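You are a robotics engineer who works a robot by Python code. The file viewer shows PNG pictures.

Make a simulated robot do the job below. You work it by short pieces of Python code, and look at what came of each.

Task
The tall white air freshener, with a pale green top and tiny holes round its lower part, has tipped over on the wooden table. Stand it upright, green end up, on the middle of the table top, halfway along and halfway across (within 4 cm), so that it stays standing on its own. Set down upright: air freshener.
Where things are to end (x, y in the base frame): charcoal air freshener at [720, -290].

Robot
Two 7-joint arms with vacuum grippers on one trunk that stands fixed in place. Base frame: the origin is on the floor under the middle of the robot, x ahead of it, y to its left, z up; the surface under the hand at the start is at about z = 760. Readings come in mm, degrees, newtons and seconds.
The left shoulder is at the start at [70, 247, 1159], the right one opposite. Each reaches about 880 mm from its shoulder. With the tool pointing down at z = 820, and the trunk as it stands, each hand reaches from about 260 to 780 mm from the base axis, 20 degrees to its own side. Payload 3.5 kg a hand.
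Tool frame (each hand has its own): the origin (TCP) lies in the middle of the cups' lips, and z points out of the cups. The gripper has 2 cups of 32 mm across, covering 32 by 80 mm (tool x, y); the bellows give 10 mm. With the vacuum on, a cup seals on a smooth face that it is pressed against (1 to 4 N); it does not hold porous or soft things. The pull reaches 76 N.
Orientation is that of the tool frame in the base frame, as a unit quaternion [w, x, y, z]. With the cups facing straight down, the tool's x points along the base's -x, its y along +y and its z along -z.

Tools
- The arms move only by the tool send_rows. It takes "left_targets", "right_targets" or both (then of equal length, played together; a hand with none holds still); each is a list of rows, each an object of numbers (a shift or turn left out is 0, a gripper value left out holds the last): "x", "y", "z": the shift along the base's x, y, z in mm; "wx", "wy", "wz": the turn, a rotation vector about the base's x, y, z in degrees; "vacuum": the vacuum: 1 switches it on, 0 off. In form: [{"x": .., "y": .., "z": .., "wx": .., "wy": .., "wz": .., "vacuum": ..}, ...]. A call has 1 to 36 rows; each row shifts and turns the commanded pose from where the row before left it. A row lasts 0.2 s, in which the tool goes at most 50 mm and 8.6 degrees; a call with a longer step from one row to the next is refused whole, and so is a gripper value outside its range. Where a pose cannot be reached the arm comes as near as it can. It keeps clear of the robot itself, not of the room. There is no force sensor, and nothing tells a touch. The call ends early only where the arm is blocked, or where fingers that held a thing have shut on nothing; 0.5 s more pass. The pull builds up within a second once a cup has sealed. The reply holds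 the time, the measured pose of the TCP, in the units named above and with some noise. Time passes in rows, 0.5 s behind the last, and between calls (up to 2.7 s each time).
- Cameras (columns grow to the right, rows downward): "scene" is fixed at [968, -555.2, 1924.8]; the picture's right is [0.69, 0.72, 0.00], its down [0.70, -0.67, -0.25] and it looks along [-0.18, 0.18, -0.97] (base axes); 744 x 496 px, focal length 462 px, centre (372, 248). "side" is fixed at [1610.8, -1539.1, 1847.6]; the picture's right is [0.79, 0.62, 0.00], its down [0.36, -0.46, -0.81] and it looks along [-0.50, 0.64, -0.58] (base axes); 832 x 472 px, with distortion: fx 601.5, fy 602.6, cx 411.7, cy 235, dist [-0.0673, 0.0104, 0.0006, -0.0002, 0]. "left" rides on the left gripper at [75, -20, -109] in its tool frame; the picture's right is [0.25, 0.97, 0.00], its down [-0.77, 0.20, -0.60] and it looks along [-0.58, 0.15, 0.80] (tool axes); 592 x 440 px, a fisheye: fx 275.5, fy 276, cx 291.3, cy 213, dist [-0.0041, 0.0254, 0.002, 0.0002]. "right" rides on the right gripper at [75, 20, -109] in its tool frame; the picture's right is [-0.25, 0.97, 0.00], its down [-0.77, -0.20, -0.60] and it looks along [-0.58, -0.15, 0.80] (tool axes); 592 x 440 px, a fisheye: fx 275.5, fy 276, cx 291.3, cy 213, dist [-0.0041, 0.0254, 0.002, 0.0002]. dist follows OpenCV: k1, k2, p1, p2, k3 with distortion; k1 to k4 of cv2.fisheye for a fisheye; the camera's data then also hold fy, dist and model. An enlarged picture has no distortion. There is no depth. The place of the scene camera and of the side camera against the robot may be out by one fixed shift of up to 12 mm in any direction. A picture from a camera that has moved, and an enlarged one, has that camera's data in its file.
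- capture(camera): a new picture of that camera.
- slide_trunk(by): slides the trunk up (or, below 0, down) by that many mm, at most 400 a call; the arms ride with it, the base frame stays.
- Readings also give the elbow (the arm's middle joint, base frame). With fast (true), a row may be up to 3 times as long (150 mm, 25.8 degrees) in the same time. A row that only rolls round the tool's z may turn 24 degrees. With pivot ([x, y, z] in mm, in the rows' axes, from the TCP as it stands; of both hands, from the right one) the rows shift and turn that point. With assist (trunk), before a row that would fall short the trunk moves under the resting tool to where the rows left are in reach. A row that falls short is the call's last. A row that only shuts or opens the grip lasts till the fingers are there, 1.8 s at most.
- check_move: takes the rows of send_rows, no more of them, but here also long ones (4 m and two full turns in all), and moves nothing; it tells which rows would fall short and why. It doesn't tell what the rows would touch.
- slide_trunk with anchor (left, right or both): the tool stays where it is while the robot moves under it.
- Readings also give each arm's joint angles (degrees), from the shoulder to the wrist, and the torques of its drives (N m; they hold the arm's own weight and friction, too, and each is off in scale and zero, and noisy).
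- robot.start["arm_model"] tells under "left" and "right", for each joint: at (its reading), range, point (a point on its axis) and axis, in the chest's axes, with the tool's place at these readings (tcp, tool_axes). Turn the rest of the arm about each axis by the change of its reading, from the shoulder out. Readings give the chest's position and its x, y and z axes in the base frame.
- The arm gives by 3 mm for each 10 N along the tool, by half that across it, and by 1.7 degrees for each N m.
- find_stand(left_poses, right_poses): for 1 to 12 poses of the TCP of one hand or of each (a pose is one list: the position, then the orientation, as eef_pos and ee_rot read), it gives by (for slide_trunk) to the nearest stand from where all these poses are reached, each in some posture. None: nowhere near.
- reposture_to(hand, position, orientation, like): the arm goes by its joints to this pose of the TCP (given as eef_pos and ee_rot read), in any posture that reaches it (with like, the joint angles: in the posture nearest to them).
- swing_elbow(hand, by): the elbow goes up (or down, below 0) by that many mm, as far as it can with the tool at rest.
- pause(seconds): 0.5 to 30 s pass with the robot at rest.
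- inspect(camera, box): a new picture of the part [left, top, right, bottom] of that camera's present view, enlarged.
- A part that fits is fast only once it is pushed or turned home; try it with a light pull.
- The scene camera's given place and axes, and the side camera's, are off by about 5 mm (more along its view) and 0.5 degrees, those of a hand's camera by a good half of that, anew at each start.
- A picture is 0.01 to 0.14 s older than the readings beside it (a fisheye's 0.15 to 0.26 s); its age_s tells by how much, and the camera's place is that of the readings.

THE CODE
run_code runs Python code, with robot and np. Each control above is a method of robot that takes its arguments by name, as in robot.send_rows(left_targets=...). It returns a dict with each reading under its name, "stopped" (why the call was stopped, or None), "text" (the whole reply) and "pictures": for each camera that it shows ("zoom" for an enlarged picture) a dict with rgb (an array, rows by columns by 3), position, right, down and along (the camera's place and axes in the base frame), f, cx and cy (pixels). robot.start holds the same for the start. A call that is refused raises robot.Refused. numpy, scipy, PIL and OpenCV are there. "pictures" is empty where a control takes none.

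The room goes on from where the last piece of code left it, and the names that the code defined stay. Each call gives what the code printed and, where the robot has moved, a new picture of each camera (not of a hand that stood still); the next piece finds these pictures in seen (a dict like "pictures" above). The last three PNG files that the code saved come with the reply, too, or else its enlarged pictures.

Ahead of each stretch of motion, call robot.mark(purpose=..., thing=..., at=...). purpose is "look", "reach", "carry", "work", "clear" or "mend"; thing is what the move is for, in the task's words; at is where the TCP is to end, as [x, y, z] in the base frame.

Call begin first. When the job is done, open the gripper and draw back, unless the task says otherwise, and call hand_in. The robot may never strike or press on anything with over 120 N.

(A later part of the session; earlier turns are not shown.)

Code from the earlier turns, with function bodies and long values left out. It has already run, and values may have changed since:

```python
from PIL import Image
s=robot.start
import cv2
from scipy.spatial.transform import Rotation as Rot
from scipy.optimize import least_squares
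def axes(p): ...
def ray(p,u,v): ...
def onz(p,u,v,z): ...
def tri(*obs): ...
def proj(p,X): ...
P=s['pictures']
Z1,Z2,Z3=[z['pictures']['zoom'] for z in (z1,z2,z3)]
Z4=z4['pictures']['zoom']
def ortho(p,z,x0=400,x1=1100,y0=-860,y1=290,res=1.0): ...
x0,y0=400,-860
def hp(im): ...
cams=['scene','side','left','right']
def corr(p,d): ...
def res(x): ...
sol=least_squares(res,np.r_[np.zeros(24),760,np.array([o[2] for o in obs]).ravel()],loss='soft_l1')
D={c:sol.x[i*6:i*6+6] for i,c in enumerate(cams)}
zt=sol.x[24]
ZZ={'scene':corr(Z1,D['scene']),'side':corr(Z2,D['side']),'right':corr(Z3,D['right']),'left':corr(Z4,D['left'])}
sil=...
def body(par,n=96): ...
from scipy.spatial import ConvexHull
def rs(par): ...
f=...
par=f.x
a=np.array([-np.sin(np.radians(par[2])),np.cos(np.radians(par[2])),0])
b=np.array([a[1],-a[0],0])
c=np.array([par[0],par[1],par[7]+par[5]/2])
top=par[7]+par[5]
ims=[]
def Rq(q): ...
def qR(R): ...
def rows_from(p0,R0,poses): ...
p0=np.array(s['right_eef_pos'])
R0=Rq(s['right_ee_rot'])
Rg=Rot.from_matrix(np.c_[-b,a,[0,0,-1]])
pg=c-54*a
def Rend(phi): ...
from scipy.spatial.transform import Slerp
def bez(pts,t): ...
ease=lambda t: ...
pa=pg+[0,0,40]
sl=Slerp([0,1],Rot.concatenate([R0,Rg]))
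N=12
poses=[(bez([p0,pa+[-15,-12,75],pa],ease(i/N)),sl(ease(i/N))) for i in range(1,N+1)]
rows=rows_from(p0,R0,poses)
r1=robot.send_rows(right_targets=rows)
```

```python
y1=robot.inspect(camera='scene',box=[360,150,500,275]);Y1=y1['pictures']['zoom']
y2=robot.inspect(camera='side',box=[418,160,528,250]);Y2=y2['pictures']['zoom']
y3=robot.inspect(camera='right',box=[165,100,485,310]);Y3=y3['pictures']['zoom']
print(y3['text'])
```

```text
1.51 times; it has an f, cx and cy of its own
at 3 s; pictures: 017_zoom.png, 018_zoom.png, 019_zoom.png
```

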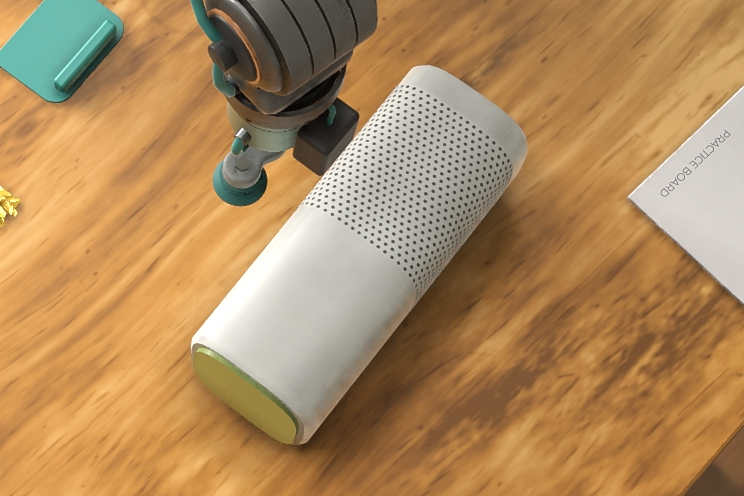

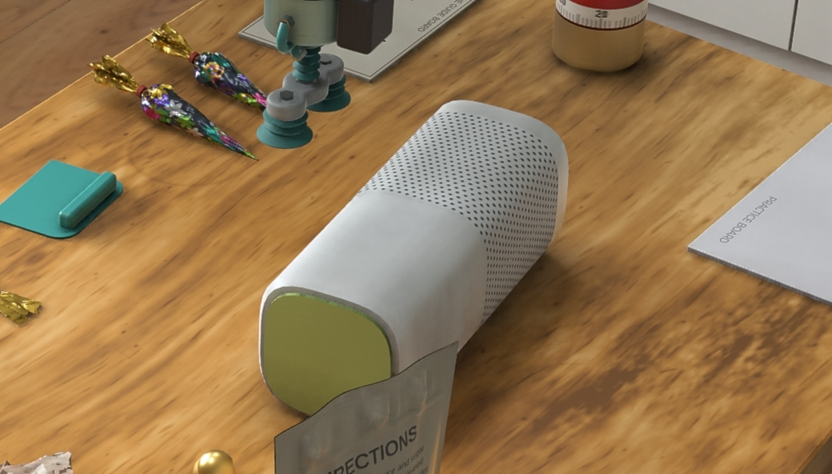

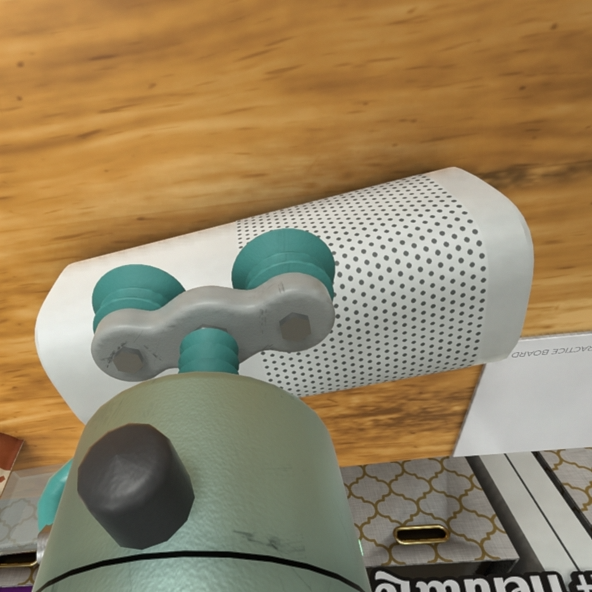

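```python
L,W,H,e,ch=par[3],par[4],par[5],par[6],par[8]
def bodyR(cen,R,n=96,L=L,W=96,H=96,e=e):
    t=np.linspace(0,2*np.pi,n,endpoint=False)
    r=(np.abs(np.cos(t))**e+np.abs(np.sin(t))**e)**(-1/e)
    out=[np.c_[r*np.cos(t)*(W/2-i),np.full(n,l),r*np.sin(t)*(H/2-i)] for l,i in((-L/2,ch),(-L/2+ch,0),(L/2-3,0),(L/2,3))]
    return R.apply(np.vstack(out))+cen
def silres(B,C,S):
    r=[]
    for k,pts in S.items():
        uv=proj(C[k],B);eq=ConvexHull(uv).equations
        sc=np.dot(B.mean(0)-C[k]['position'],C[k]['along'])/C[k]['f']
        r+=list((np.array(pts)@eq[:,:2].T+eq[:,2]).max(1)*sc)
    return np.array(r)
YY={'scene':corr(Y1,D['scene']),'side':corr(Y2,D['side']),'right':corr(Y3,D['right'])}
S2={'scene':[(192,338),(245,272),(300,205),(355,139),(411,69),(425,66),(445,72),(480,95),(510,118),(524,135),(527,152),(521,170),(470,233),(417,301),(360,372),(307,440),(292,444),(262,430),(225,404),(200,380),(191,358)],
'side':[(266,288),(310,243),(362,190),(400,149),(443,104),(460,100),(495,106),(535,118),(558,135),(567,157),(567,195),(561,232),(550,250),(485,322),(280,400),(264,378),(259,340),(260,305)],
'right':[(72,263),(150,243),(237,220),(340,194),(445,168),(460,168),(490,183),(518,208),(531,235),(533,275),(526,315),(514,347),(502,359),(420,377),(335,394),(52,288),(37,320),(37,350),(52,385),(75,417)]}
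def Ryr(yaw,roll): return Rot.from_euler('ZY',[yaw,roll],degrees=True)
f2=least_squares(lambda x:silres(bodyR(x[:3],Ryr(x[3],x[4])),YY,S2),[775,-180,803,8,5],loss='soft_l1');print(f2.x,np.sqrt(np.mean(f2.fun**2)))
f1=least_squares(lambda x:silres(bodyR(x[:3],Ryr(x[3],x[4])),ZZ,sil),[697,-154,803,8,0],loss='soft_l1');print(f1.x,np.sqrt(np.mean(f1.fun**2)))
rp=robot.pause(seconds=1.0);print(rp['time_s'])
w1=robot.inspect(camera='scene',box=[360,150,500,275])['pictures']['zoom']
w2=robot.inspect(camera='side',box=[418,160,528,250])['pictures']['zoom']
w3=robot.inspect(camera='right',box=[165,100,485,310])['pictures']['zoom']
```

```text
[ 777.44 -187.96  800.21    8.28    0.2 ] 1.1787765201527216
[ 697.02 -154.29  802.24    7.89   -0.61] 0.8460773861940185
3.8
at 4 s; pictures: scene, side, 021_zoom.png, 022_zoom.png, 023_zoom.png
```

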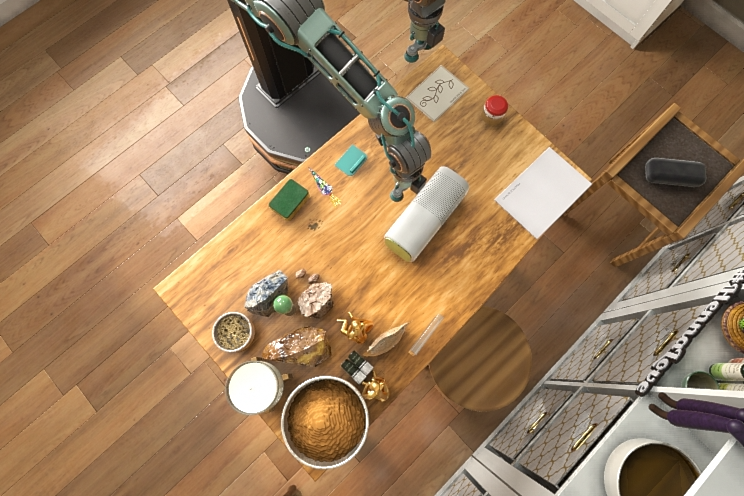

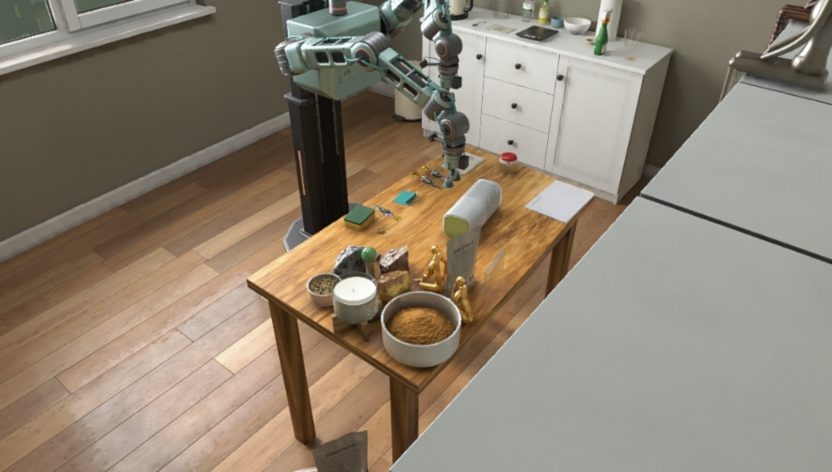

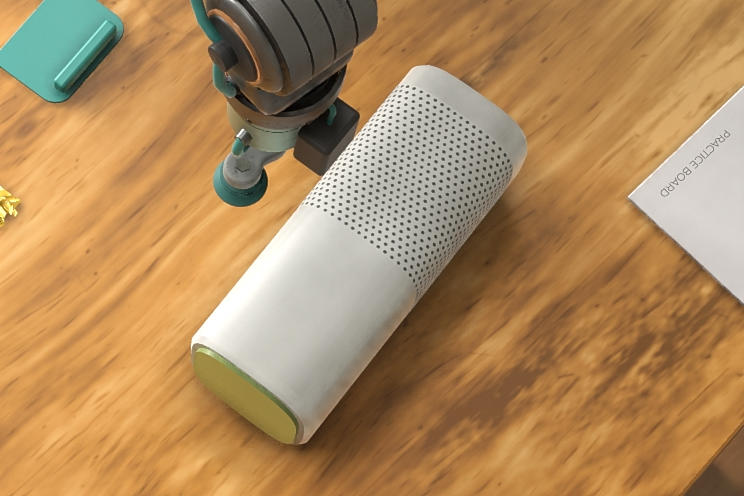

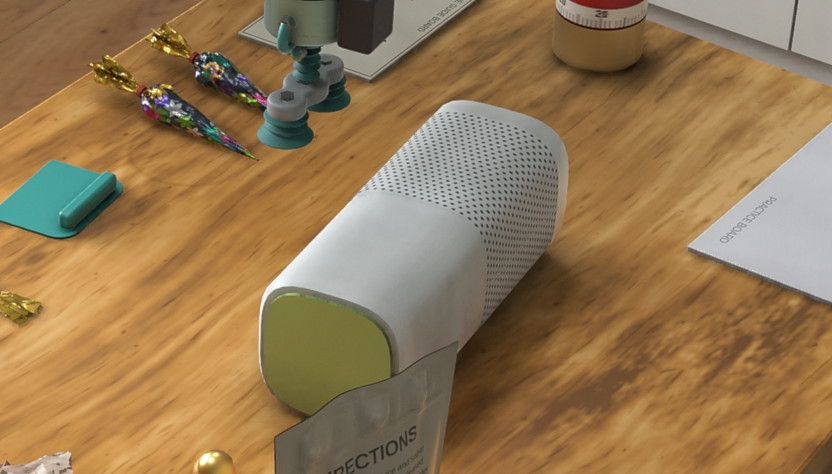

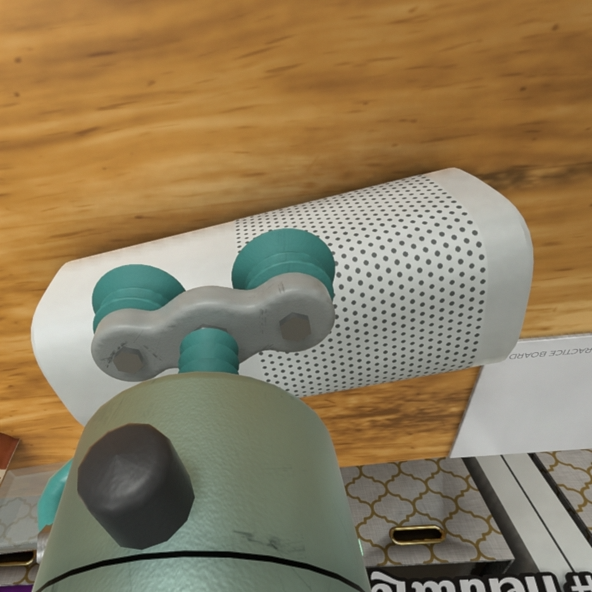

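```python
cur=rp;p1=np.array(cur['right_eef_pos']);R1=Rq(cur['right_ee_rot']);print(p1,cur['right_ee_rot'],cur['right_joint angles'])
c2=f2.x[:3].copy();Rb=Ryr(f2.x[3],0);a2=Rb.apply([0,1,0]);b2=Rb.apply([1,0,0])
Rg2=Rot.from_matrix(np.c_[-b2,a2,[0,0,-1]])
def surf(off): return 48*(1-abs(off/48)**e)**(1/e)
for lean,off in ((0,0),(4,-10),(6,-12),(8,-12),(8,-16),(10,-12),(10,-18),(12,-10),(14,0)):
    Rl=Rot.from_rotvec(-a2*np.radians(lean))*Rg2
    p=c2-54*a2+off*b2+[0,0,surf(off)]
    fs=robot.find_stand(right_poses=[[*map(float,p),*map(float,qR(Rl))]])
    r=robot.check_move(right_targets=rows_from(p1,R1,[(p,Rl)]))
    print(lean,off,p,Rl.apply([0,0,1]),'|',fs['text'],'|',r['text'])
AM=s['arm_model']['right']
def fk(q,AM=AM):
    T=np.eye(4);pts=[]
    for i in range(7):
        pt=np.array(AM['point'][i]);pts.append(T[:3,:3]@pt+T[:3,3])
        ax=np.array(AM['axis'][i]);R=Rot.from_rotvec(ax/np.linalg.norm(ax)*np.radians(q[i]-AM['at'][i])).as_matrix()
        M=np.eye(4);M[:3,:3]=R;M[:3,3]=pt-R@pt;T=T@M
    return T[:3,:3]@AM['tcp']+T[:3,3],T[:3,:3]@np.array(AM['tool_axes']).T,pts
print(fk(cur['right_joint angles'])[0]+cur['chest position'])
for q4 in (2,10,15,20,25,30,40,54):
    q=list(cur['right_joint angles']);q[3]=q4;pts=fk(q)[2];print(q4,np.linalg.norm(pts[5]-pts[1]))
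```

```text
[ 705.7 -208.8  891.8] [-0.002, -0.069, 0.998, 0.001] [109.2, -1.4, 8.3, 54.4, 12.6, -54.4, -14.3]
0 0 [ 785.21 -241.4   848.21] [ 0.  0. -1.] | by: None | right hand would fall short: row 1 (row 1: the arm is stretched; short by 33.0 mm and 0.0 degrees; no clear posture reaches the last pose from here; it does with the tool turned by [4.0, -30.0, 0.0] degrees about the base axes; with assist the robot looks for a place from which the rows are in reach)
4 -10 [ 775.32 -242.84  848.13] [ 0.07  0.01 -1.  ] | by: None | right hand would fall short: row 1 (row 1: the arm is stretched; short by 9.0 mm and 0.0 degrees; the last pose is in reach with the trunk moved by -50.0 mm; with assist the robot looks for a place from which the rows are in reach)
6 -12 [ 773.34 -243.13  848.06] [ 0.1   0.02 -0.99] | by: None | every row is in reach
8 -12 [ 773.34 -243.13  848.06] [ 0.14  0.02 -0.99] | by: None | every row is in reach
8 -16 [ 769.38 -243.7   847.82] [ 0.14  0.02 -0.99] | by: None | every row is in reach
10 -12 [ 773.34 -243.13  848.06] [ 0.17  0.02 -0.98] | by: None | every row is in reach
10 -18 [ 767.4  -243.99  847.63] [ 0.17  0.02 -0.98] | by: None | every row is in reach
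12 -10 [ 775.32 -242.84  848.13] [ 0.21  0.03 -0.98] | by: None | every row is in reach
14 0 [ 785.21 -241.4   848.21] [ 0.24  0.03 -0.97] | by: None | every row is in reach
[ 706.05 -208.77  892.65]
2 690.3872069988407
10 692.2071259083784
15 691.6352403650001
20 689.7493425396452
25 686.5530433852957
30 682.0524634282175
40 669.1754214385419
54 642.6401343157444
at 4 s; pictures: scene, side
```

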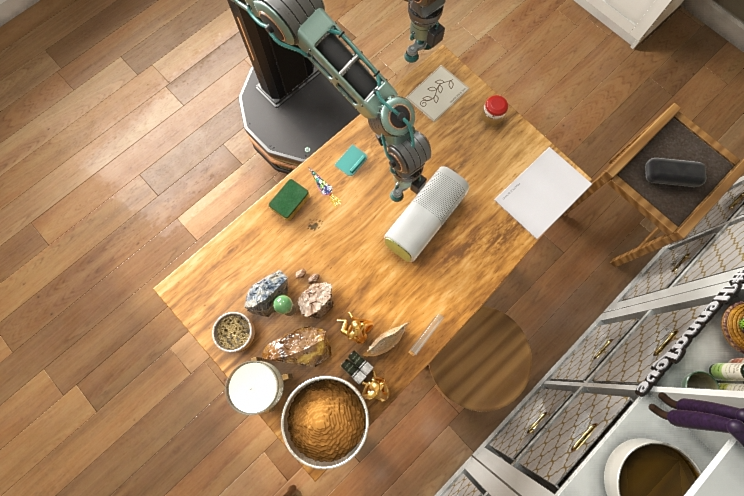

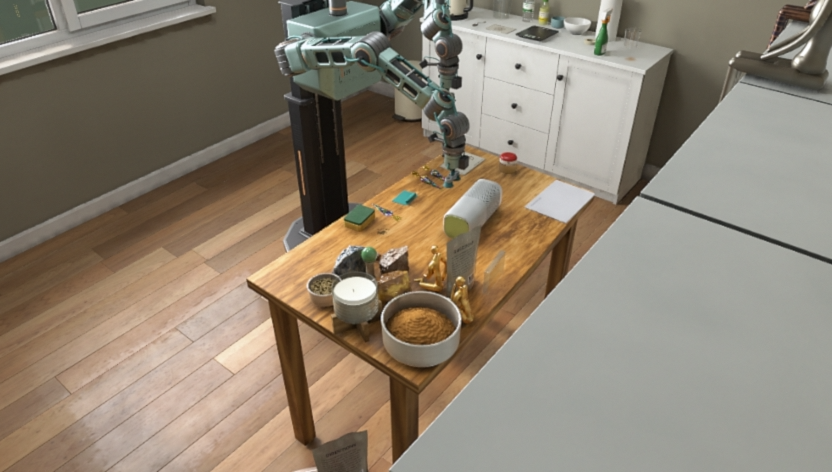

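```python
Wp={'scene':w1,'side':w2,'right':w3}
S3=dict(S2);S3['right']=[(69,262),(150,242),(236,220),(340,195),(445,169),(460,169),(490,184),(518,210),(531,238),(532,277),(524,317),(512,349),(500,360),(420,378),(335,395),(49,287),(33,320),(33,348),(48,383),(73,419)]
cupc=p1+R1.apply([0,-24,0])
for k in('scene','side'): print(k,proj(corr(Wp[k],D[k]),cupc))
cap=robot.capture(camera='right')['pictures']['right']
# table-texture matches between the close hand picture and the first one
Oa=hp(ortho(corr(P['right'],D['right']),zt));Ob=hp(ortho(corr(cap,D['right']),zt));extra=[]
for (u,v) in [(451,180),(600,200),(700,190),(800,215),(930,250),(950,420),(1000,460),(540,170)]:
    h=24;r=12;T=Oa[v-h:v+h+1,u-h:u+h+1];m=cv2.matchTemplate(Ob[v-h-r:v+h+r+1,u-h-r:u+h+r+1],T,cv2.TM_CCOEFF_NORMED);_,mx,_,loc=cv2.minMaxLoc(m)
    print((u,v),loc[1]-r,loc[0]-r,round(mx,2))
    if mx>0.8 and (u,v)!=(1000,460): extra.append((proj(corr(P['right'],D['right']),[x0+v,y0+u,zt])[0],proj(corr(cap,D['right']),[x0+v+loc[1]-r,y0+u+loc[0]-r,zt])[0]))
n0=len(sol.x)
def res2(x):
    r=list(res(x[:n0]));Dd={c:x[i*6:i*6+6] for i,c in enumerate(cams)};z=x[24]
    L_,W_,e_,xa,ya,wa,xb,yb,wb=x[n0:]
    r+=list(silres(bodyR([xa,ya,z+W_/2],Ryr(wa,0),L=L_,W=W_,H=W_,e=e_),{k:corr(p,Dd[k]) for k,p in(('scene',Z1),('side',Z2),('right',Z3),('left',Z4))},sil)/1.2)
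    r+=list(silres(bodyR([xb,yb,z+W_/2],Ryr(wb,0),L=L_,W=W_,H=W_,e=e_),{k:corr(p,Dd[k]) for k,p in Wp.items()},S3)/1.2)
    for k,uv in(('scene',(241,181)),('side',(286,133))): r+=list((proj(corr(Wp[k],Dd[k]),cupc)[0]-uv)/1.5)
    for ua,ub in extra: r+=list((onz(corr(P['right'],Dd['right']),*ua,z)-onz(corr(cap,Dd['right']),*ub,z))[:2]/1.0)
    return np.array(r)
sol2=least_squares(res2,np.r_[sol.x,240,96,3.3,697,-154,8,777,-188,8],loss='soft_l1',max_nfev=40)
D={c:sol2.x[i*6:i*6+6] for i,c in enumerate(cams)};zt=sol2.x[24]
print(D,zt,sol2.x[n0:],np.sqrt(np.mean(sol2.fun**2)))
```

```text
scene [[241.65 174.54]]
side [[286.57 124.45]]
(451, 180) -2 1 0.98
(600, 200) -3 12 0.36
(700, 190) -12 12 0.37
(800, 215) 10 -12 0.59
(930, 250) -1 -1 0.95
(950, 420) -1 -1 0.92
(1000, 460) -4 -1 0.89
(540, 170) 12 4 0.19
{'scene': array([-9.66,  2.66, -4.1 ,  0.14,  0.03,  0.28]), 'side': array([-1.64, -4.19,  0.09, -0.11,  0.05,  0.23]), 'left': array([-0.18, -0.06,  0.74,  0.04,  0.07,  0.39]), 'right': array([1.08, 3.06, 3.82, 0.04, 0.06, 0.08])} 758.1571229017433 [ 238.24   94.12    3.56  695.27 -152.26    7.94  776.14 -187.18    8.3 ] 0.5911048263760588
at 4 s; pictures: none, as the robot has not moved
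```

```python
def cups(p,R):
    t=np.linspace(0,2*np.pi,40,endpoint=False)
    return np.vstack([p+R.apply(np.c_[16*np.cos(t),y+16*np.sin(t),0*t]) for y in(-24,24)])
L,W,e=sol2.x[n0:n0+3]
c2=np.array([776.5,-187.5,803.5]);Rb=Ryr(8.3,0);a2=Rb.apply([0,1,0]);b2=Rb.apply([1,0,0]);Rg2=Rot.from_matrix(np.c_[-b2,a2,[0,0,-1]])
def grip(lean,off,al=-54):
    return c2+al*a2+off*b2+[0,0,W/2*(1-abs(off/(W/2))**e)**(1/e)],Rot.from_rotvec(-a2*np.radians(lean))*Rg2
def overlay(C,sets,name):
    ims=[]
    for k,p in C.items():
        im=np.ascontiguousarray(p['rgb']).copy();q=corr(p,D[k])
        for X,col in sets:
            for u,v in proj(q,X): cv2.circle(im,(int(round(u)),int(round(v))),1,col,-1)
        cv=np.zeros((592,im.shape[1],3),np.uint8);cv[:im.shape[0]]=im;ims.append(cv)
    Image.fromarray(np.hstack(ims)).save(name)
overlay(Wp,[(cups(p1,R1),(255,0,0)),(cups(*grip(7,-10)),(0,0,255))],'ov.png')
Rbe=lambda phi: Rend(phi)[0]*Rg2.inv()*Rb
for lean,off,dz in((9,-14,0),(7,-10,90),(8,-11,60)):
  for phi in(-8,0,8):
    pg,Rg=grip(lean,off);zg=Rg.apply([0,0,1]);pg=pg+4*zg
    Rrel=Rb.inv()*Rg;prel=Rb.inv().apply(pg-c2)
    ce=np.array([724,-290,757+L/2]);Re=Rbe(phi)*Rrel;pe=ce+Rbe(phi).apply(prel);zd=Re.apply([0,0,1])
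    sl=Slerp([0,1],Rot.concatenate([Rg,Re]));pl=pg+[-10,0,50]
    poses=[(pg-25*zg,Rg),(pg+3*zg,Rg),(pl,Rg)]+[(pl*(1-t)+(pe+[0,0,40])*t+[0,0,30*np.sin(np.pi*t)],sl(t)) for t in (.25,.5,.75,1)]+[(pe,Re),(pe-50*zd,Re),(pe-90*zd+[0,0,30],Re)]
    poses=[(p+[0,0,dz],R) for p,R in poses]
    print(lean,off,dz,phi,zd,robot.check_move(right_targets=rows_from(p1,R1,poses))['text'])
```

```text
9 -14 0 -8 [ 1.    0.02 -0.  ] every row is in reach
9 -14 0 0 [0.99 0.16 0.  ] every row is in reach
9 -14 0 8 [0.96 0.29 0.  ] right hand would fall short: row 9, 10 (row 9: the arm would meet the robot's body; short by 8.0 mm and 0.0 degrees; another posture of the arm reaches the last pose; with assist the robot looks for a place from which the rows are in reach)
7 -10 90 -8 [ 1.   -0.02 -0.  ] every row is in reach
7 -10 90 0 [0.99 0.12 0.  ] right hand would fall short: row 9, 10 (row 9: joint 2, 5 at its end (1 is at the shoulder); short by 22.0 mm and 0.0 degrees; another posture of the arm reaches the last pose; with assist the robot looks for a place from which the rows are in reach)
7 -10 90 8 [ 0.97  0.26 -0.  ] right hand would fall short: row 10 (row 10: joint 5, 7 at its end (1 is at the shoulder); short by 52.0 mm and 0.0 degrees; another posture of the arm reaches the last pose; with assist the robot looks for a place from which the rows are in reach)
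8 -11 60 -8 [ 1.  0. -0.] every row is in reach
8 -11 60 0 [0.99 0.14 0.  ] right hand would fall short: row 9, 10 (row 9: joint 2 at its end (1 is at the shoulder); short by 23.0 mm and 0.0 degrees; another posture of the arm reaches the last pose; with assist the robot looks for a place from which the rows are in reach)
8 -11 60 8 [0.96 0.28 0.  ] right hand would fall short: row 9, 10 (row 9: joint 5, 7 at its end (1 is at the shoulder); short by 9.0 mm and 0.0 degrees; another posture of the arm reaches the last pose; with assist the robot looks for a place from which the rows are in reach)
at 4 s; pictures: scene, side
```

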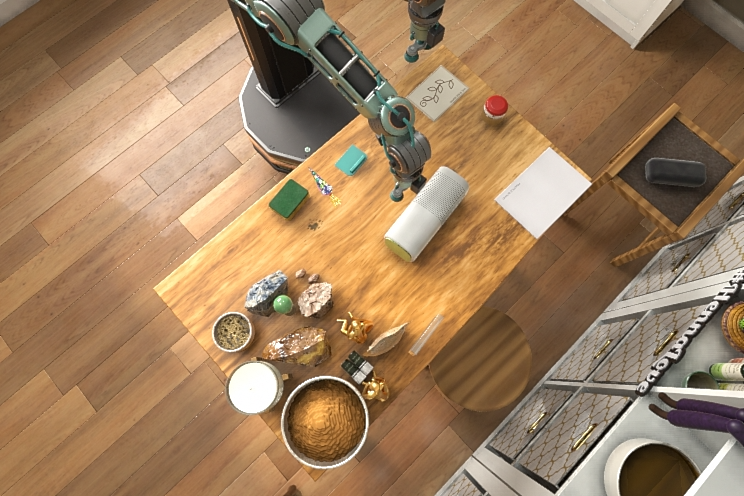

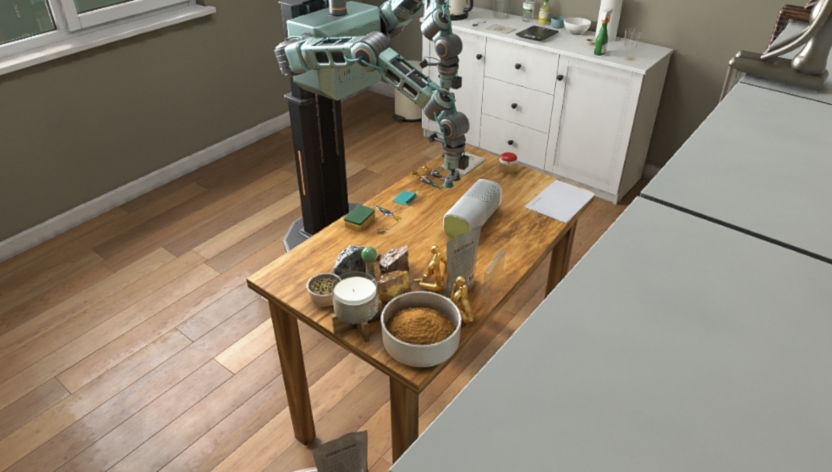

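View /workdir/runs/start0/ov.png

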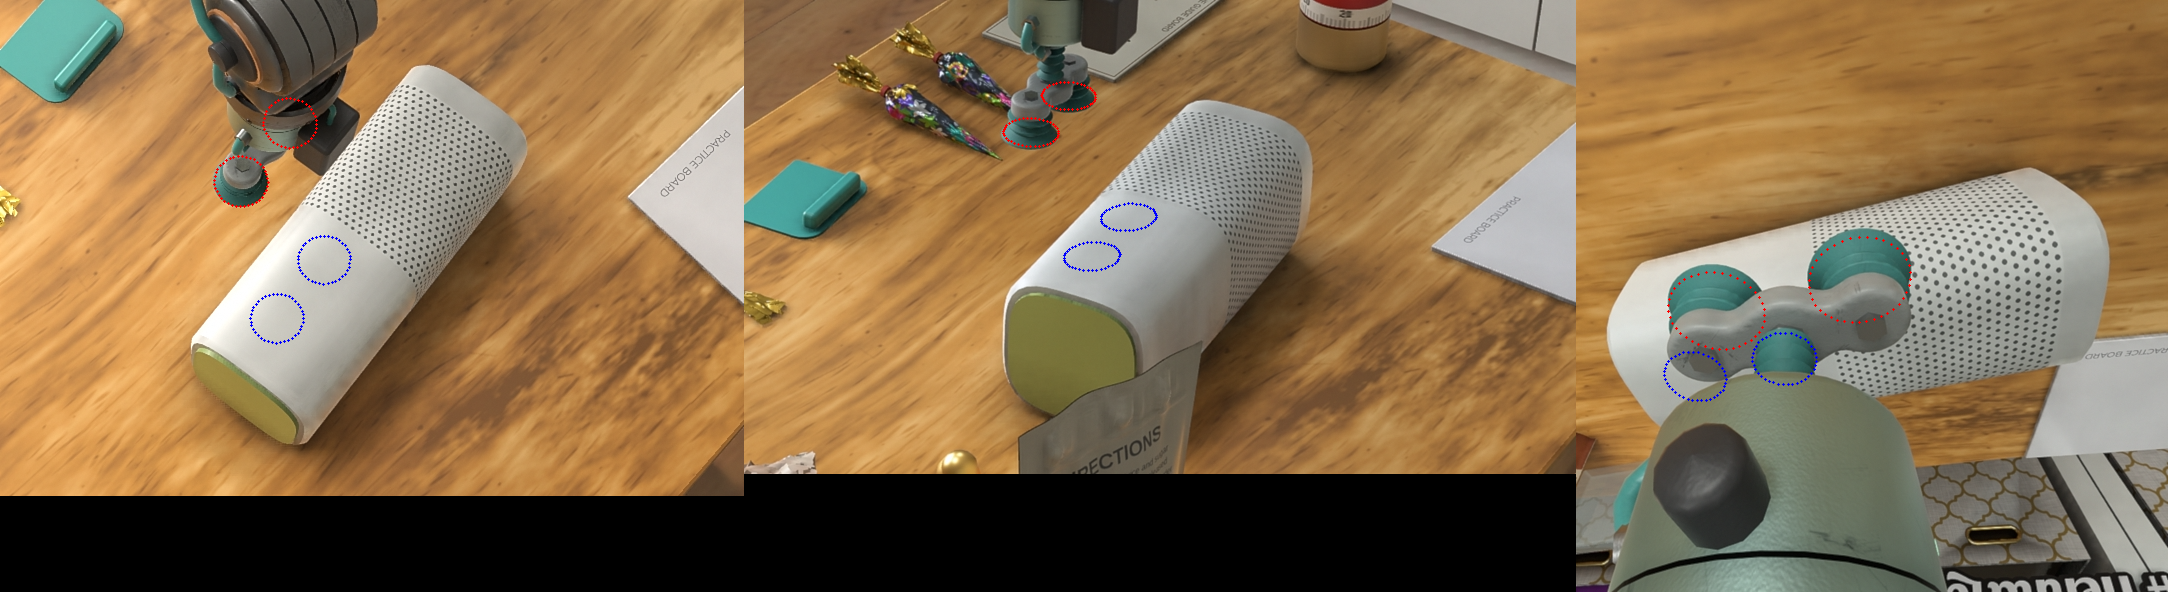

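```python
c2=np.array([776.0,-187.3,804.7])
pg,Rg=grip(9,-13,-54.5);zg=Rg.apply([0,0,1]);pgc=pg+5*zg
sl=Slerp([0,1],Rot.concatenate([R1,Rg]))
N=7;pa=pg-10*zg
ts=[0.05,0.18,0.36,0.55,0.73,0.88,1.0]
poses=[(bez([p1,pg-42*zg,pa],t),sl(min(1,t*1.15))) for t in ts]+[(pg+d*zg,Rg) for d in(-4,0.5,3.5,5)]
rows=rows_from(p1,R1,poses)
rows[-1]['vacuum']=1
rows+= [dict(vacuum=1)]*3
ck=robot.check_move(right_targets=rows);print(ck['text'],pgc)
if 'every row' in ck['text']:
    robot.mark(purpose='reach',thing='air freshener',at=[float(v) for v in pgc])
    r2=robot.send_rows(right_targets=rows);print(r2['text'])
    g1=robot.inspect(camera='scene',box=[360,150,500,275])['pictures']['zoom']
    g2=robot.inspect(camera='side',box=[418,160,528,250])['pictures']['zoom']
    g3=robot.inspect(camera='right',box=[150,60,480,300])['pictures']['zoom']
```

```text
every row is in reach [ 771.78 -242.99  846.69]
time_s: 6.7
left_eef_pos: [528.3, 2.0, 1034.9]
left_ee_rot: [-0.001, 0.0, 1.0, 0.0]
left_joint angles: [133.7, -4.2, 47.8, 89.0, 44.5, -44.3, 4.7]
left_joint torques: [18.28, 3.68, 4.29, -5.78, 0.1, -0.11, -0.02]
left_elbow: [342.3, 194.9, 1389.0]
right_eef_pos: [768.8, -242.6, 847.5]
right_ee_rot: [0.078, -0.069, 0.995, 0.003]
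right_joint angles: [94.5, 0.5, 5.8, 31.1, 8.3, -54.1, -15.6]
right_joint torques: [-23.02, -3.23, -1.2, 15.46, -0.13, 0.5, -0.25]
right_elbow: [426.0, -246.4, 1156.6]
right joints allow a turn about the tool's z of: [210.0, -190.0]
trunk travel left (down, up): [-655.0, 185.0]
chest position: [-1.0, -0.2, 1158.7]
chest axes: [[1.0, -0.0001, 0.0006], [0.0001, 1.0, -0.0002], [-0.0006, 0.0002, 1.0]]
at 7 s; pictures: scene, right, side, 057_zoom.png, 058_zoom.png, 059_zoom.png
```

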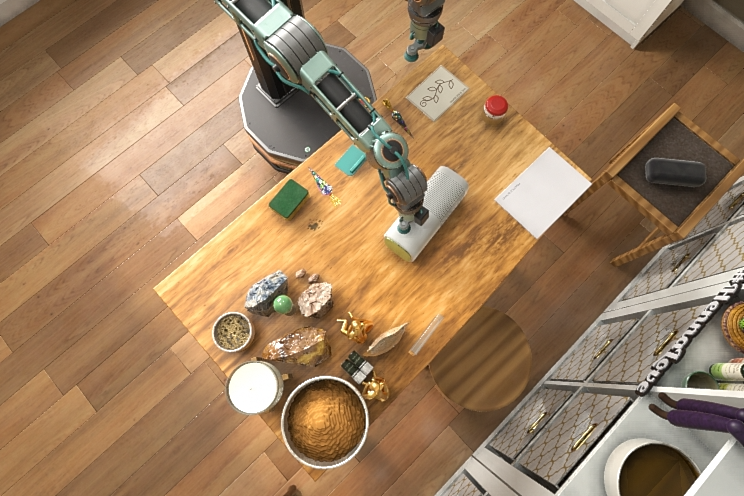

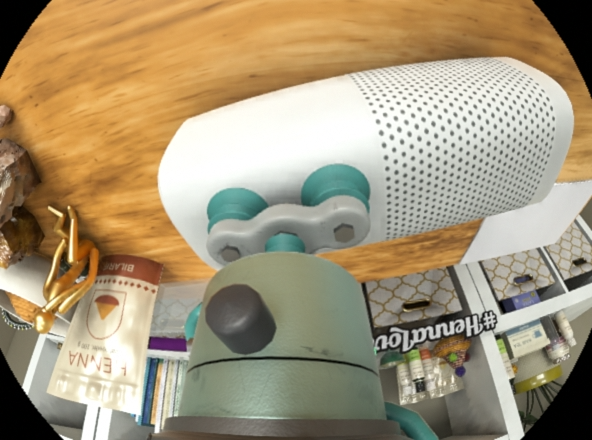

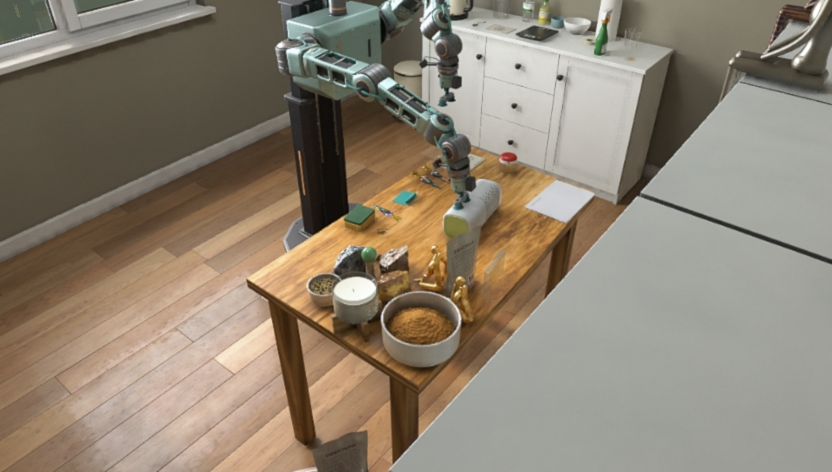

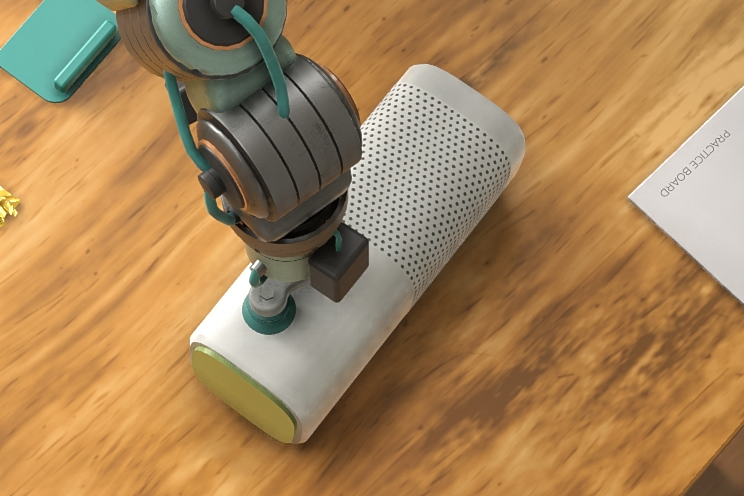

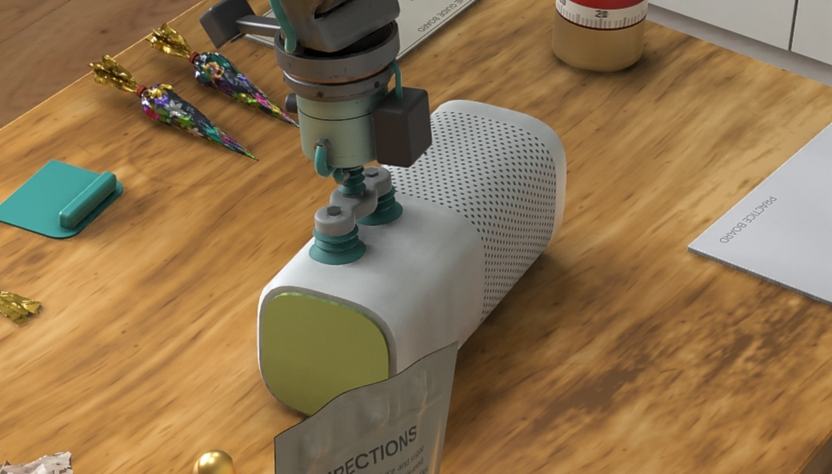

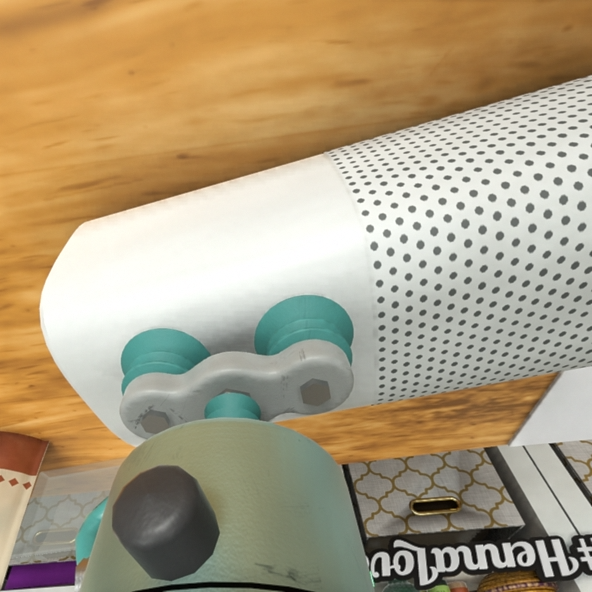

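```python
pl=pgc+[-14,-4,50]
poses=[(pgc+np.array([-14*t*t,-4*t*t,50*t]),Rg) for t in(0.08,0.2,0.38,0.62,0.85,1)]
rows=rows_from(pgc,Rg,poses)
robot.mark(purpose='carry',thing='air freshener',at=[680,-295,932])
r3=robot.send_rows(right_targets=rows);print(r3['text'])
h1=robot.inspect(camera='scene',box=[355,145,495,270])['pictures']['zoom']
h2=robot.inspect(camera='side',box=[418,150,528,240])['pictures']['zoom']
h3=robot.capture(camera='right')['pictures']['right']
```

```text
time_s: 8.5
left_eef_pos: [529.7, 2.4, 1033.6]
left_ee_rot: [-0.002, 0.0, 1.0, 0.0]
left_joint angles: [133.7, -4.2, 47.8, 88.9, 44.5, -44.4, 4.7]
left_joint torques: [18.07, 4.04, 4.46, -5.65, 0.1, -0.11, 0.0]
left_elbow: [342.3, 194.9, 1389.0]
right_eef_pos: [755.2, -245.3, 894.3]
right_ee_rot: [0.078, -0.071, 0.994, 0.001]
right_joint angles: [105.6, 1.6, 6.5, 46.1, 9.4, -50.1, -16.1]
right_joint torques: [-18.07, -2.96, -0.97, 11.67, -0.13, 0.39, -0.21]
right_elbow: [417.6, -251.5, 1224.8]
right joints allow a turn about the tool's z of: [230.0, -220.0]
trunk travel left (down, up): [-655.0, 185.0]
chest position: [1.3, 0.2, 1159.1]
chest axes: [[1.0, 0.0, -0.0008], [0.0, 1.0, 0.0], [0.0008, 0.0, 1.0]]
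at 9 s; pictures: scene, right, side, 062_zoom.png, 063_zoom.png
```

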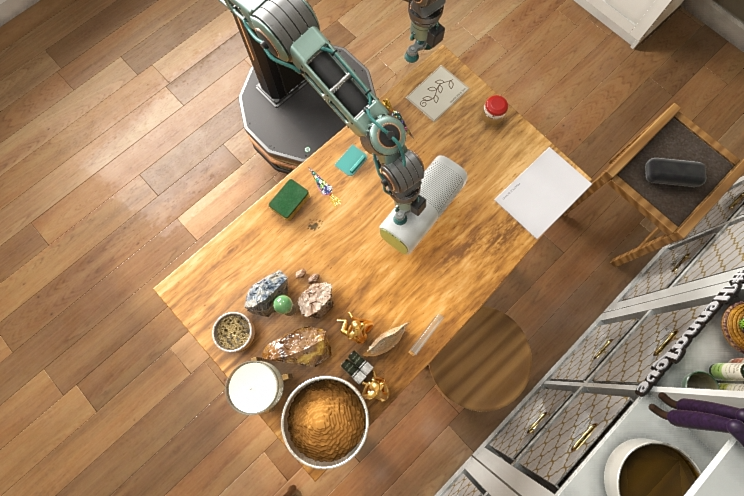

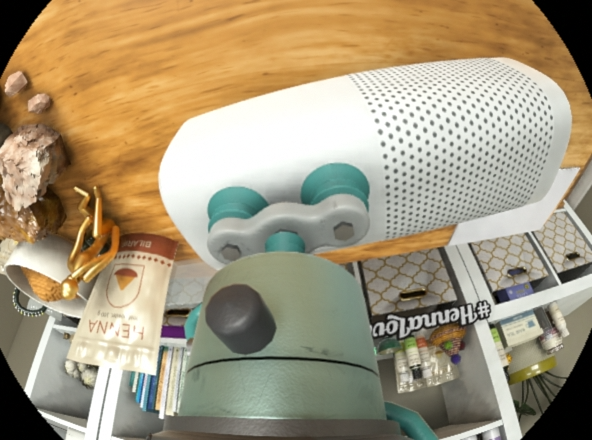

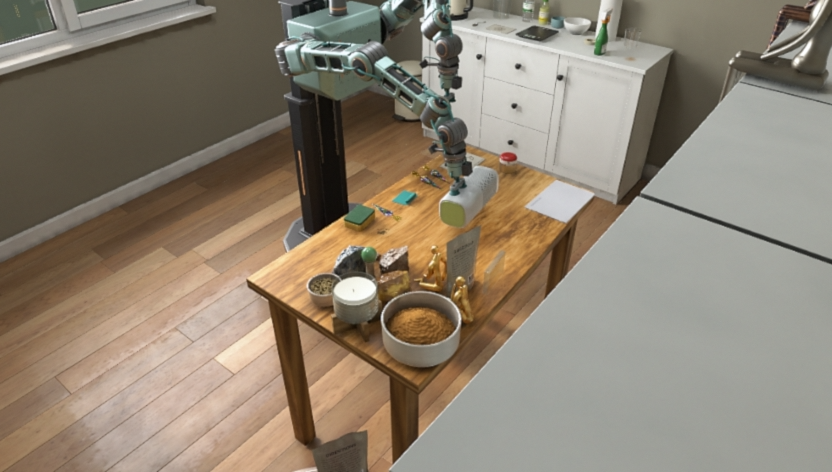

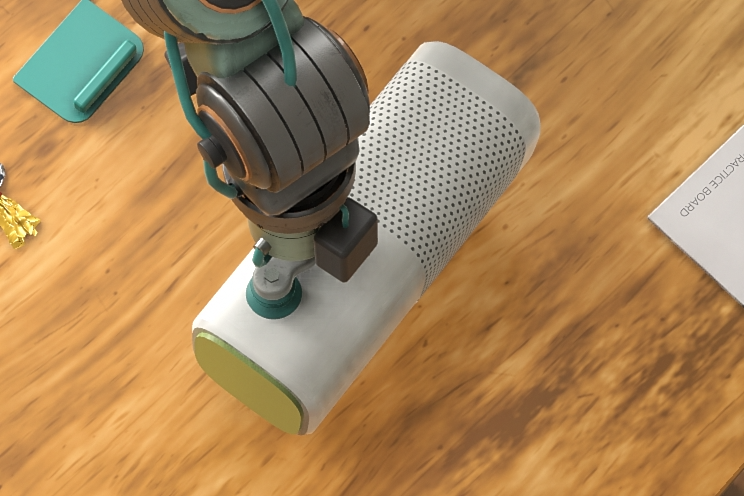

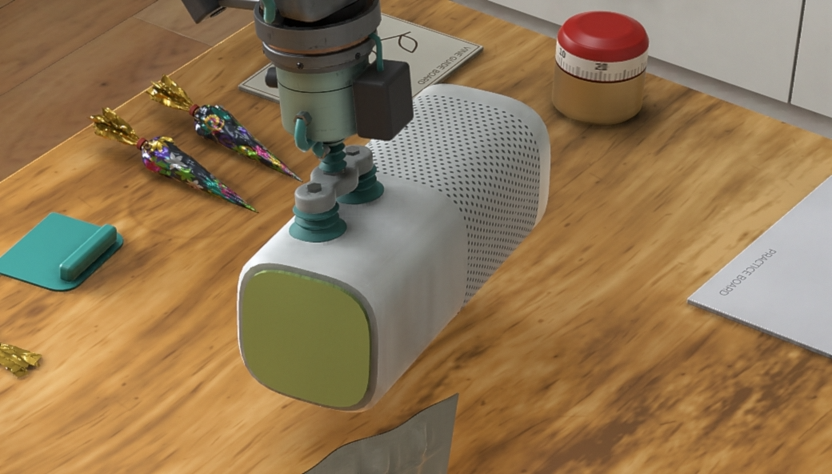

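```python
p3=np.array(r3['right_eef_pos']);R3=Rq(r3['right_ee_rot'])
HH={'scene':corr(h1,D['scene']),'side':corr(h2,D['side'])}
S4={'scene':[(194,321),(220,289),(248,255),(375,100),(418,46),(432,42),(455,47),(490,68),(522,92),(537,110),(540,128),(534,148),(480,220),(420,298),(365,367),(312,432),(297,434),(265,421),(225,391),(200,366),(192,342)],
'side':[(246,262),(265,243),(290,219),(415,97),(430,85),(450,84),(480,89),(515,100),(540,118),(549,143),(549,185),(545,212),(534,230),(468,302),(415,358),(372,403),(352,410),(310,403),(268,387),(246,366),(238,330),(238,285)]}
f3=least_squares(lambda x:silres(bodyR(x[:3],Rot.from_euler('ZYX',x[3:],degrees=True),L=L,W=W,H=W,e=e),HH,S4),[762,-190,851,8,0,0],loss='soft_l1');print(f3.x,np.sqrt(np.mean(f3.fun**2)))
p2=np.array(r2['right_eef_pos']);R2=Rq(r2['right_ee_rot'])
cb_t=R2.inv().apply(c2+[-1,0,0]-p2);Rb_t=R2.inv()*Rb
print('pred',p3+R3.apply(cb_t),(R3*Rb_t).as_euler('ZYX',degrees=True),cb_t)
Rb_t=Rg.inv()*Rb
Rbf=Rbe(-6);Re=Rbf*Rb_t.inv()
ce=np.array([724,-290,757.5+L/2]);pe=ce-Re.apply(cb_t);ph=pe+[0,0,22]
sl=Slerp([0,1],Rot.concatenate([Rg,Re]))
N=20
v=np.minimum(np.minimum(np.arange(1,N+1),np.arange(N,0,-1)),4.);ts=np.cumsum(v)/v.sum();ts[-1]=1
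poses=[(bez([pl,pl+[-20,-8,75],ph+[8,4,45],ph],t),sl(t)) for t in ts]
for p,R in poses[::2]+poses[-1:]:
    B=bodyR(p+R.apply(cb_t),R*Rb_t,L=L,W=W,H=W,e=e);print(p,B.min(0),B.max(0),'wrist',p-190*R.apply([0,0,1]))
rows=rows_from(pl,Rg,poses);print(max(np.linalg.norm([r['wx'],r['wy'],r['wz']]) for r in rows))
zd=Re.apply([0,0,1])
ck=robot.check_move(right_targets=rows_from(pl,Rg,poses+[(pe,Re),(pe-40*zd,Re),(pe-90*zd+[0,0,30],Re)]));print(ck['text'],pe,zd)
if 'every row' in ck['text']:
    robot.mark(purpose='carry',thing='air freshener',at=[float(v) for v in pe])
    r4=robot.send_rows(right_targets=rows);print(r4['text'])
    i1=robot.inspect(camera='scene',box=[310,150,450,275])['pictures']['zoom']
    i2=robot.inspect(camera='side',box=[370,120,500,245])['pictures']['zoom']
    i3=robot.capture(camera='right')['pictures']['right']
```

```text
[ 761.85 -190.99  852.27    8.62   -2.21   -1.23] 0.5583913952865872
pred [ 761.21 -190.16  851.27] [ 8.52  0.01 -0.25] [-6.97 54.12 44.16]
[ 756.88 -247.37  899.96] [ 697.59 -317.01  807.19] [827.43 -67.64 905.97] wrist [ 724.19 -248.94 1087.12]
[ 751.84 -249.82  915.38] [ 684.19 -325.54  806.47] [830.67 -70.67 929.33] wrist [ 702.4  -238.73 1098.5 ]
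[ 742.29 -255.44  936.59] [ 664.9  -338.39  802.94] [833.28 -80.91 963.61] wrist [ 665.3  -227.79 1108.08]
[ 731.5  -262.57  953.36] [ 649.65 -348.8   798.06] [832.42 -97.54 992.65] wrist [ 627.35 -223.65 1107.43]
[ 720.17 -270.54  965.47] [ 639.64 -356.45  792.99] [ 827.98 -119.06 1015.36] wrist [ 590.68 -226.23 1097.26]
[ 708.99 -278.68  972.71] [ 635.54 -360.84  788.63] [ 820.24 -143.98 1030.76] wrist [ 557.3  -235.15 1078.51]
[ 698.66 -286.32  974.86] [ 637.65 -360.89  784.58] [ 809.76 -171.12 1039.45] wrist [ 529.09 -249.7  1052.36]
[ 689.86 -292.79  971.69] [ 646.15 -356.4   781.87] [ 797.07 -198.68 1039.51] wrist [ 507.69 -268.84 1020.06]
[ 683.3  -297.41  963.01] [ 660.9  -347.55  780.26] [ 782.99 -224.61 1030.55] wrist [ 494.45 -291.24  982.96]
[ 680.64 -299.07  954.68] [ 673.05 -339.95  779.62] [ 774.03 -239.08 1020.24] wrist [ 490.8  -306.19  957.9 ]
[ 680.26 -299.27  952.74] [ 675.74 -338.26  779.5 ] [ 772.26 -241.74 1017.74] wrist [ 490.52 -309.22  952.74]
6.595122523794912
every row is in reach [ 680.26 -299.27  930.74] [ 1.    0.05 -0.  ]
time_s: 13.0
left_eef_pos: [529.5, 2.0, 1033.7]
left_ee_rot: [-0.001, 0.0, 1.0, 0.0]
left_joint angles: [133.7, -4.2, 47.8, 89.0, 44.5, -44.2, 4.8]
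left_joint torques: [18.05, 3.17, 4.19, -5.81, 0.22, -0.15, 0.03]
left_elbow: [342.3, 194.9, 1389.0]
right_eef_pos: [679.0, -297.7, 951.7]
right_ee_rot: [0.516, -0.514, 0.488, -0.481]
right_joint angles: [109.7, -12.1, -18.2, 104.5, 12.2, 82.9, -56.2]
right_joint torques: [38.22, -9.1, -5.07, -28.77, 0.84, 1.87, -0.22]
right_elbow: [411.3, -181.9, 1250.5]
right joints allow a turn about the tool's z of: [360.0, -180.0]
trunk travel left (down, up): [-655.0, 185.0]
chest position: [-0.8, 0.4, 1160.8]
chest axes: [[1.0, 0.0, -0.0005], [0.0, 1.0, 0.0004], [0.0005, -0.0004, 1.0]]
at 13 s; pictures: scene, right, side, 068_zoom.png, 069_zoom.png
```

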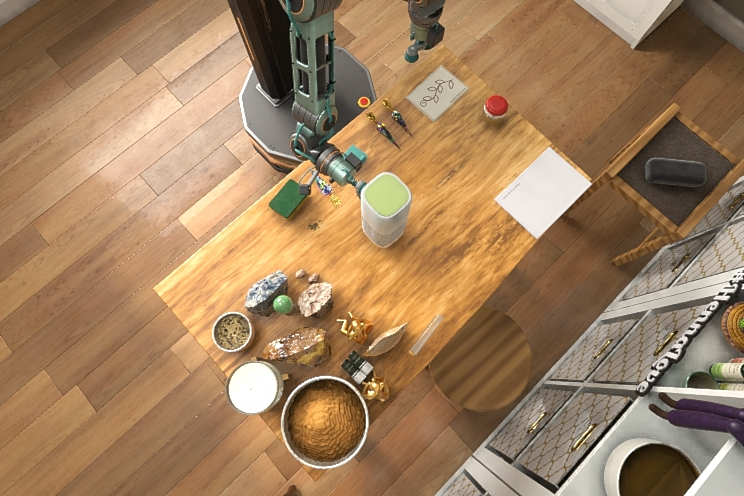

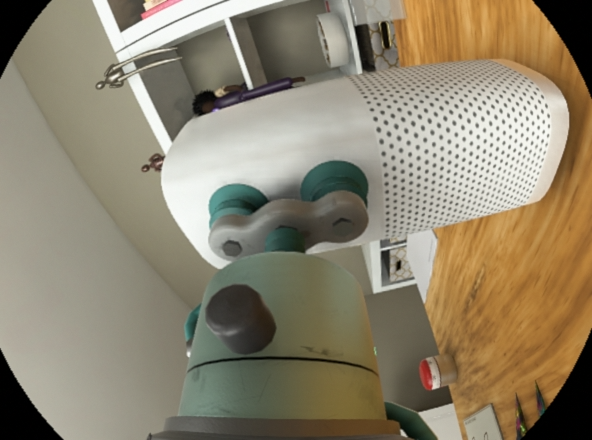

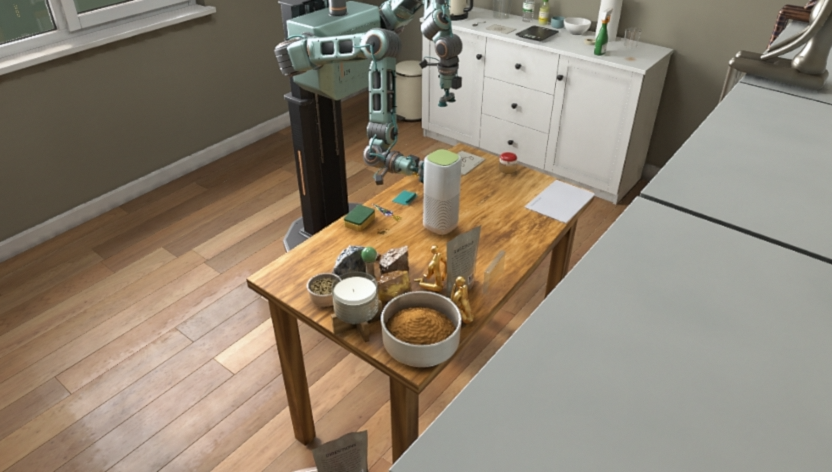

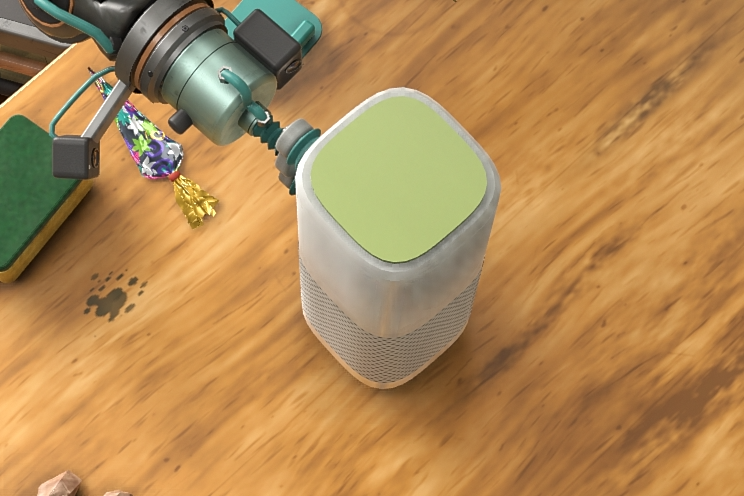

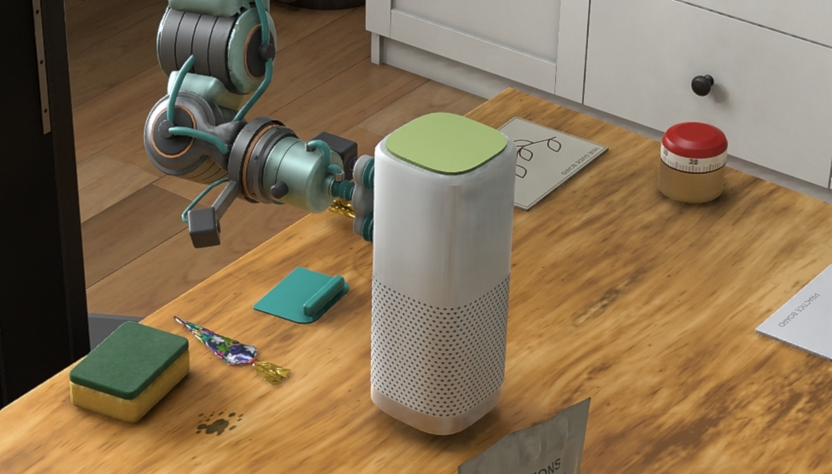

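```python
II={'scene':corr(i1,D['scene']),'side':corr(i2,D['side'])}
S5={'scene':[(296,175),(305,152),(335,123),(370,98),(400,87),(425,94),(460,122),(488,153),(501,182),(498,205),(484,262),(467,325),(455,343),(425,367),(400,384),(382,388),(362,381),(335,358),(312,332),(303,312),(299,255)],
'side':[(375,152),(384,137),(410,121),(438,112),(470,118),(500,130),(515,147),(514,200),(510,275),(505,370),(499,400),(478,421),(450,435),(430,434),(400,422),(378,407),(371,393),(372,330),(373,275),(374,200)]}
def up(x): return bodyR(x[:3],Rot.from_rotvec(np.radians(x[3:]))*Rbf,L=L,W=W,H=W,e=e)
f5=least_squares(lambda x:silres(up(x),II,S5),[724,-290,898,0,0,0],loss='soft_l1');print(f5.x,np.sqrt(np.mean(f5.fun**2)),up(f5.x).min(0),zt)
p4=np.array(r4['right_eef_pos']);R4=Rq(r4['right_ee_rot'])
print('pred',p4+R4.apply(cb_t),np.degrees((R4*Re.inv()).as_rotvec()))
for uv in [(153,288),(441,44),(314,481)]: print(onz(corr(P['scene'],D['scene']),*uv,zt))
for uv in [(1083,620),(565,648),(565,40)]: print(onz(corr(P['scene'],D['scene']),*proj(P['scene'],[x0+uv[1],y0+uv[0],760])[0],zt))
overlay({'scene':i1,'side':i2,'right':i3},[(up(f5.x),(255,0,0))],'ov2.png')
```

```text
[ 721.69 -284.75  894.57    0.26    0.51    4.09] 0.6726247935334928 [ 673.3  -332.56  774.97] 758.1571229017433
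pred [ 722.37 -287.57  897.43] [0.51 0.3  0.5 ]
[ 429.56 -816.49  758.16]
[424.52 236.06 758.16]
[1046.36 -817.16  758.16]
[1005.94  228.46  758.16]
[1036.36 -289.46  758.16]
[ 429.06 -292.35  758.16]
at 13 s; pictures: none, as the robot has not moved
```

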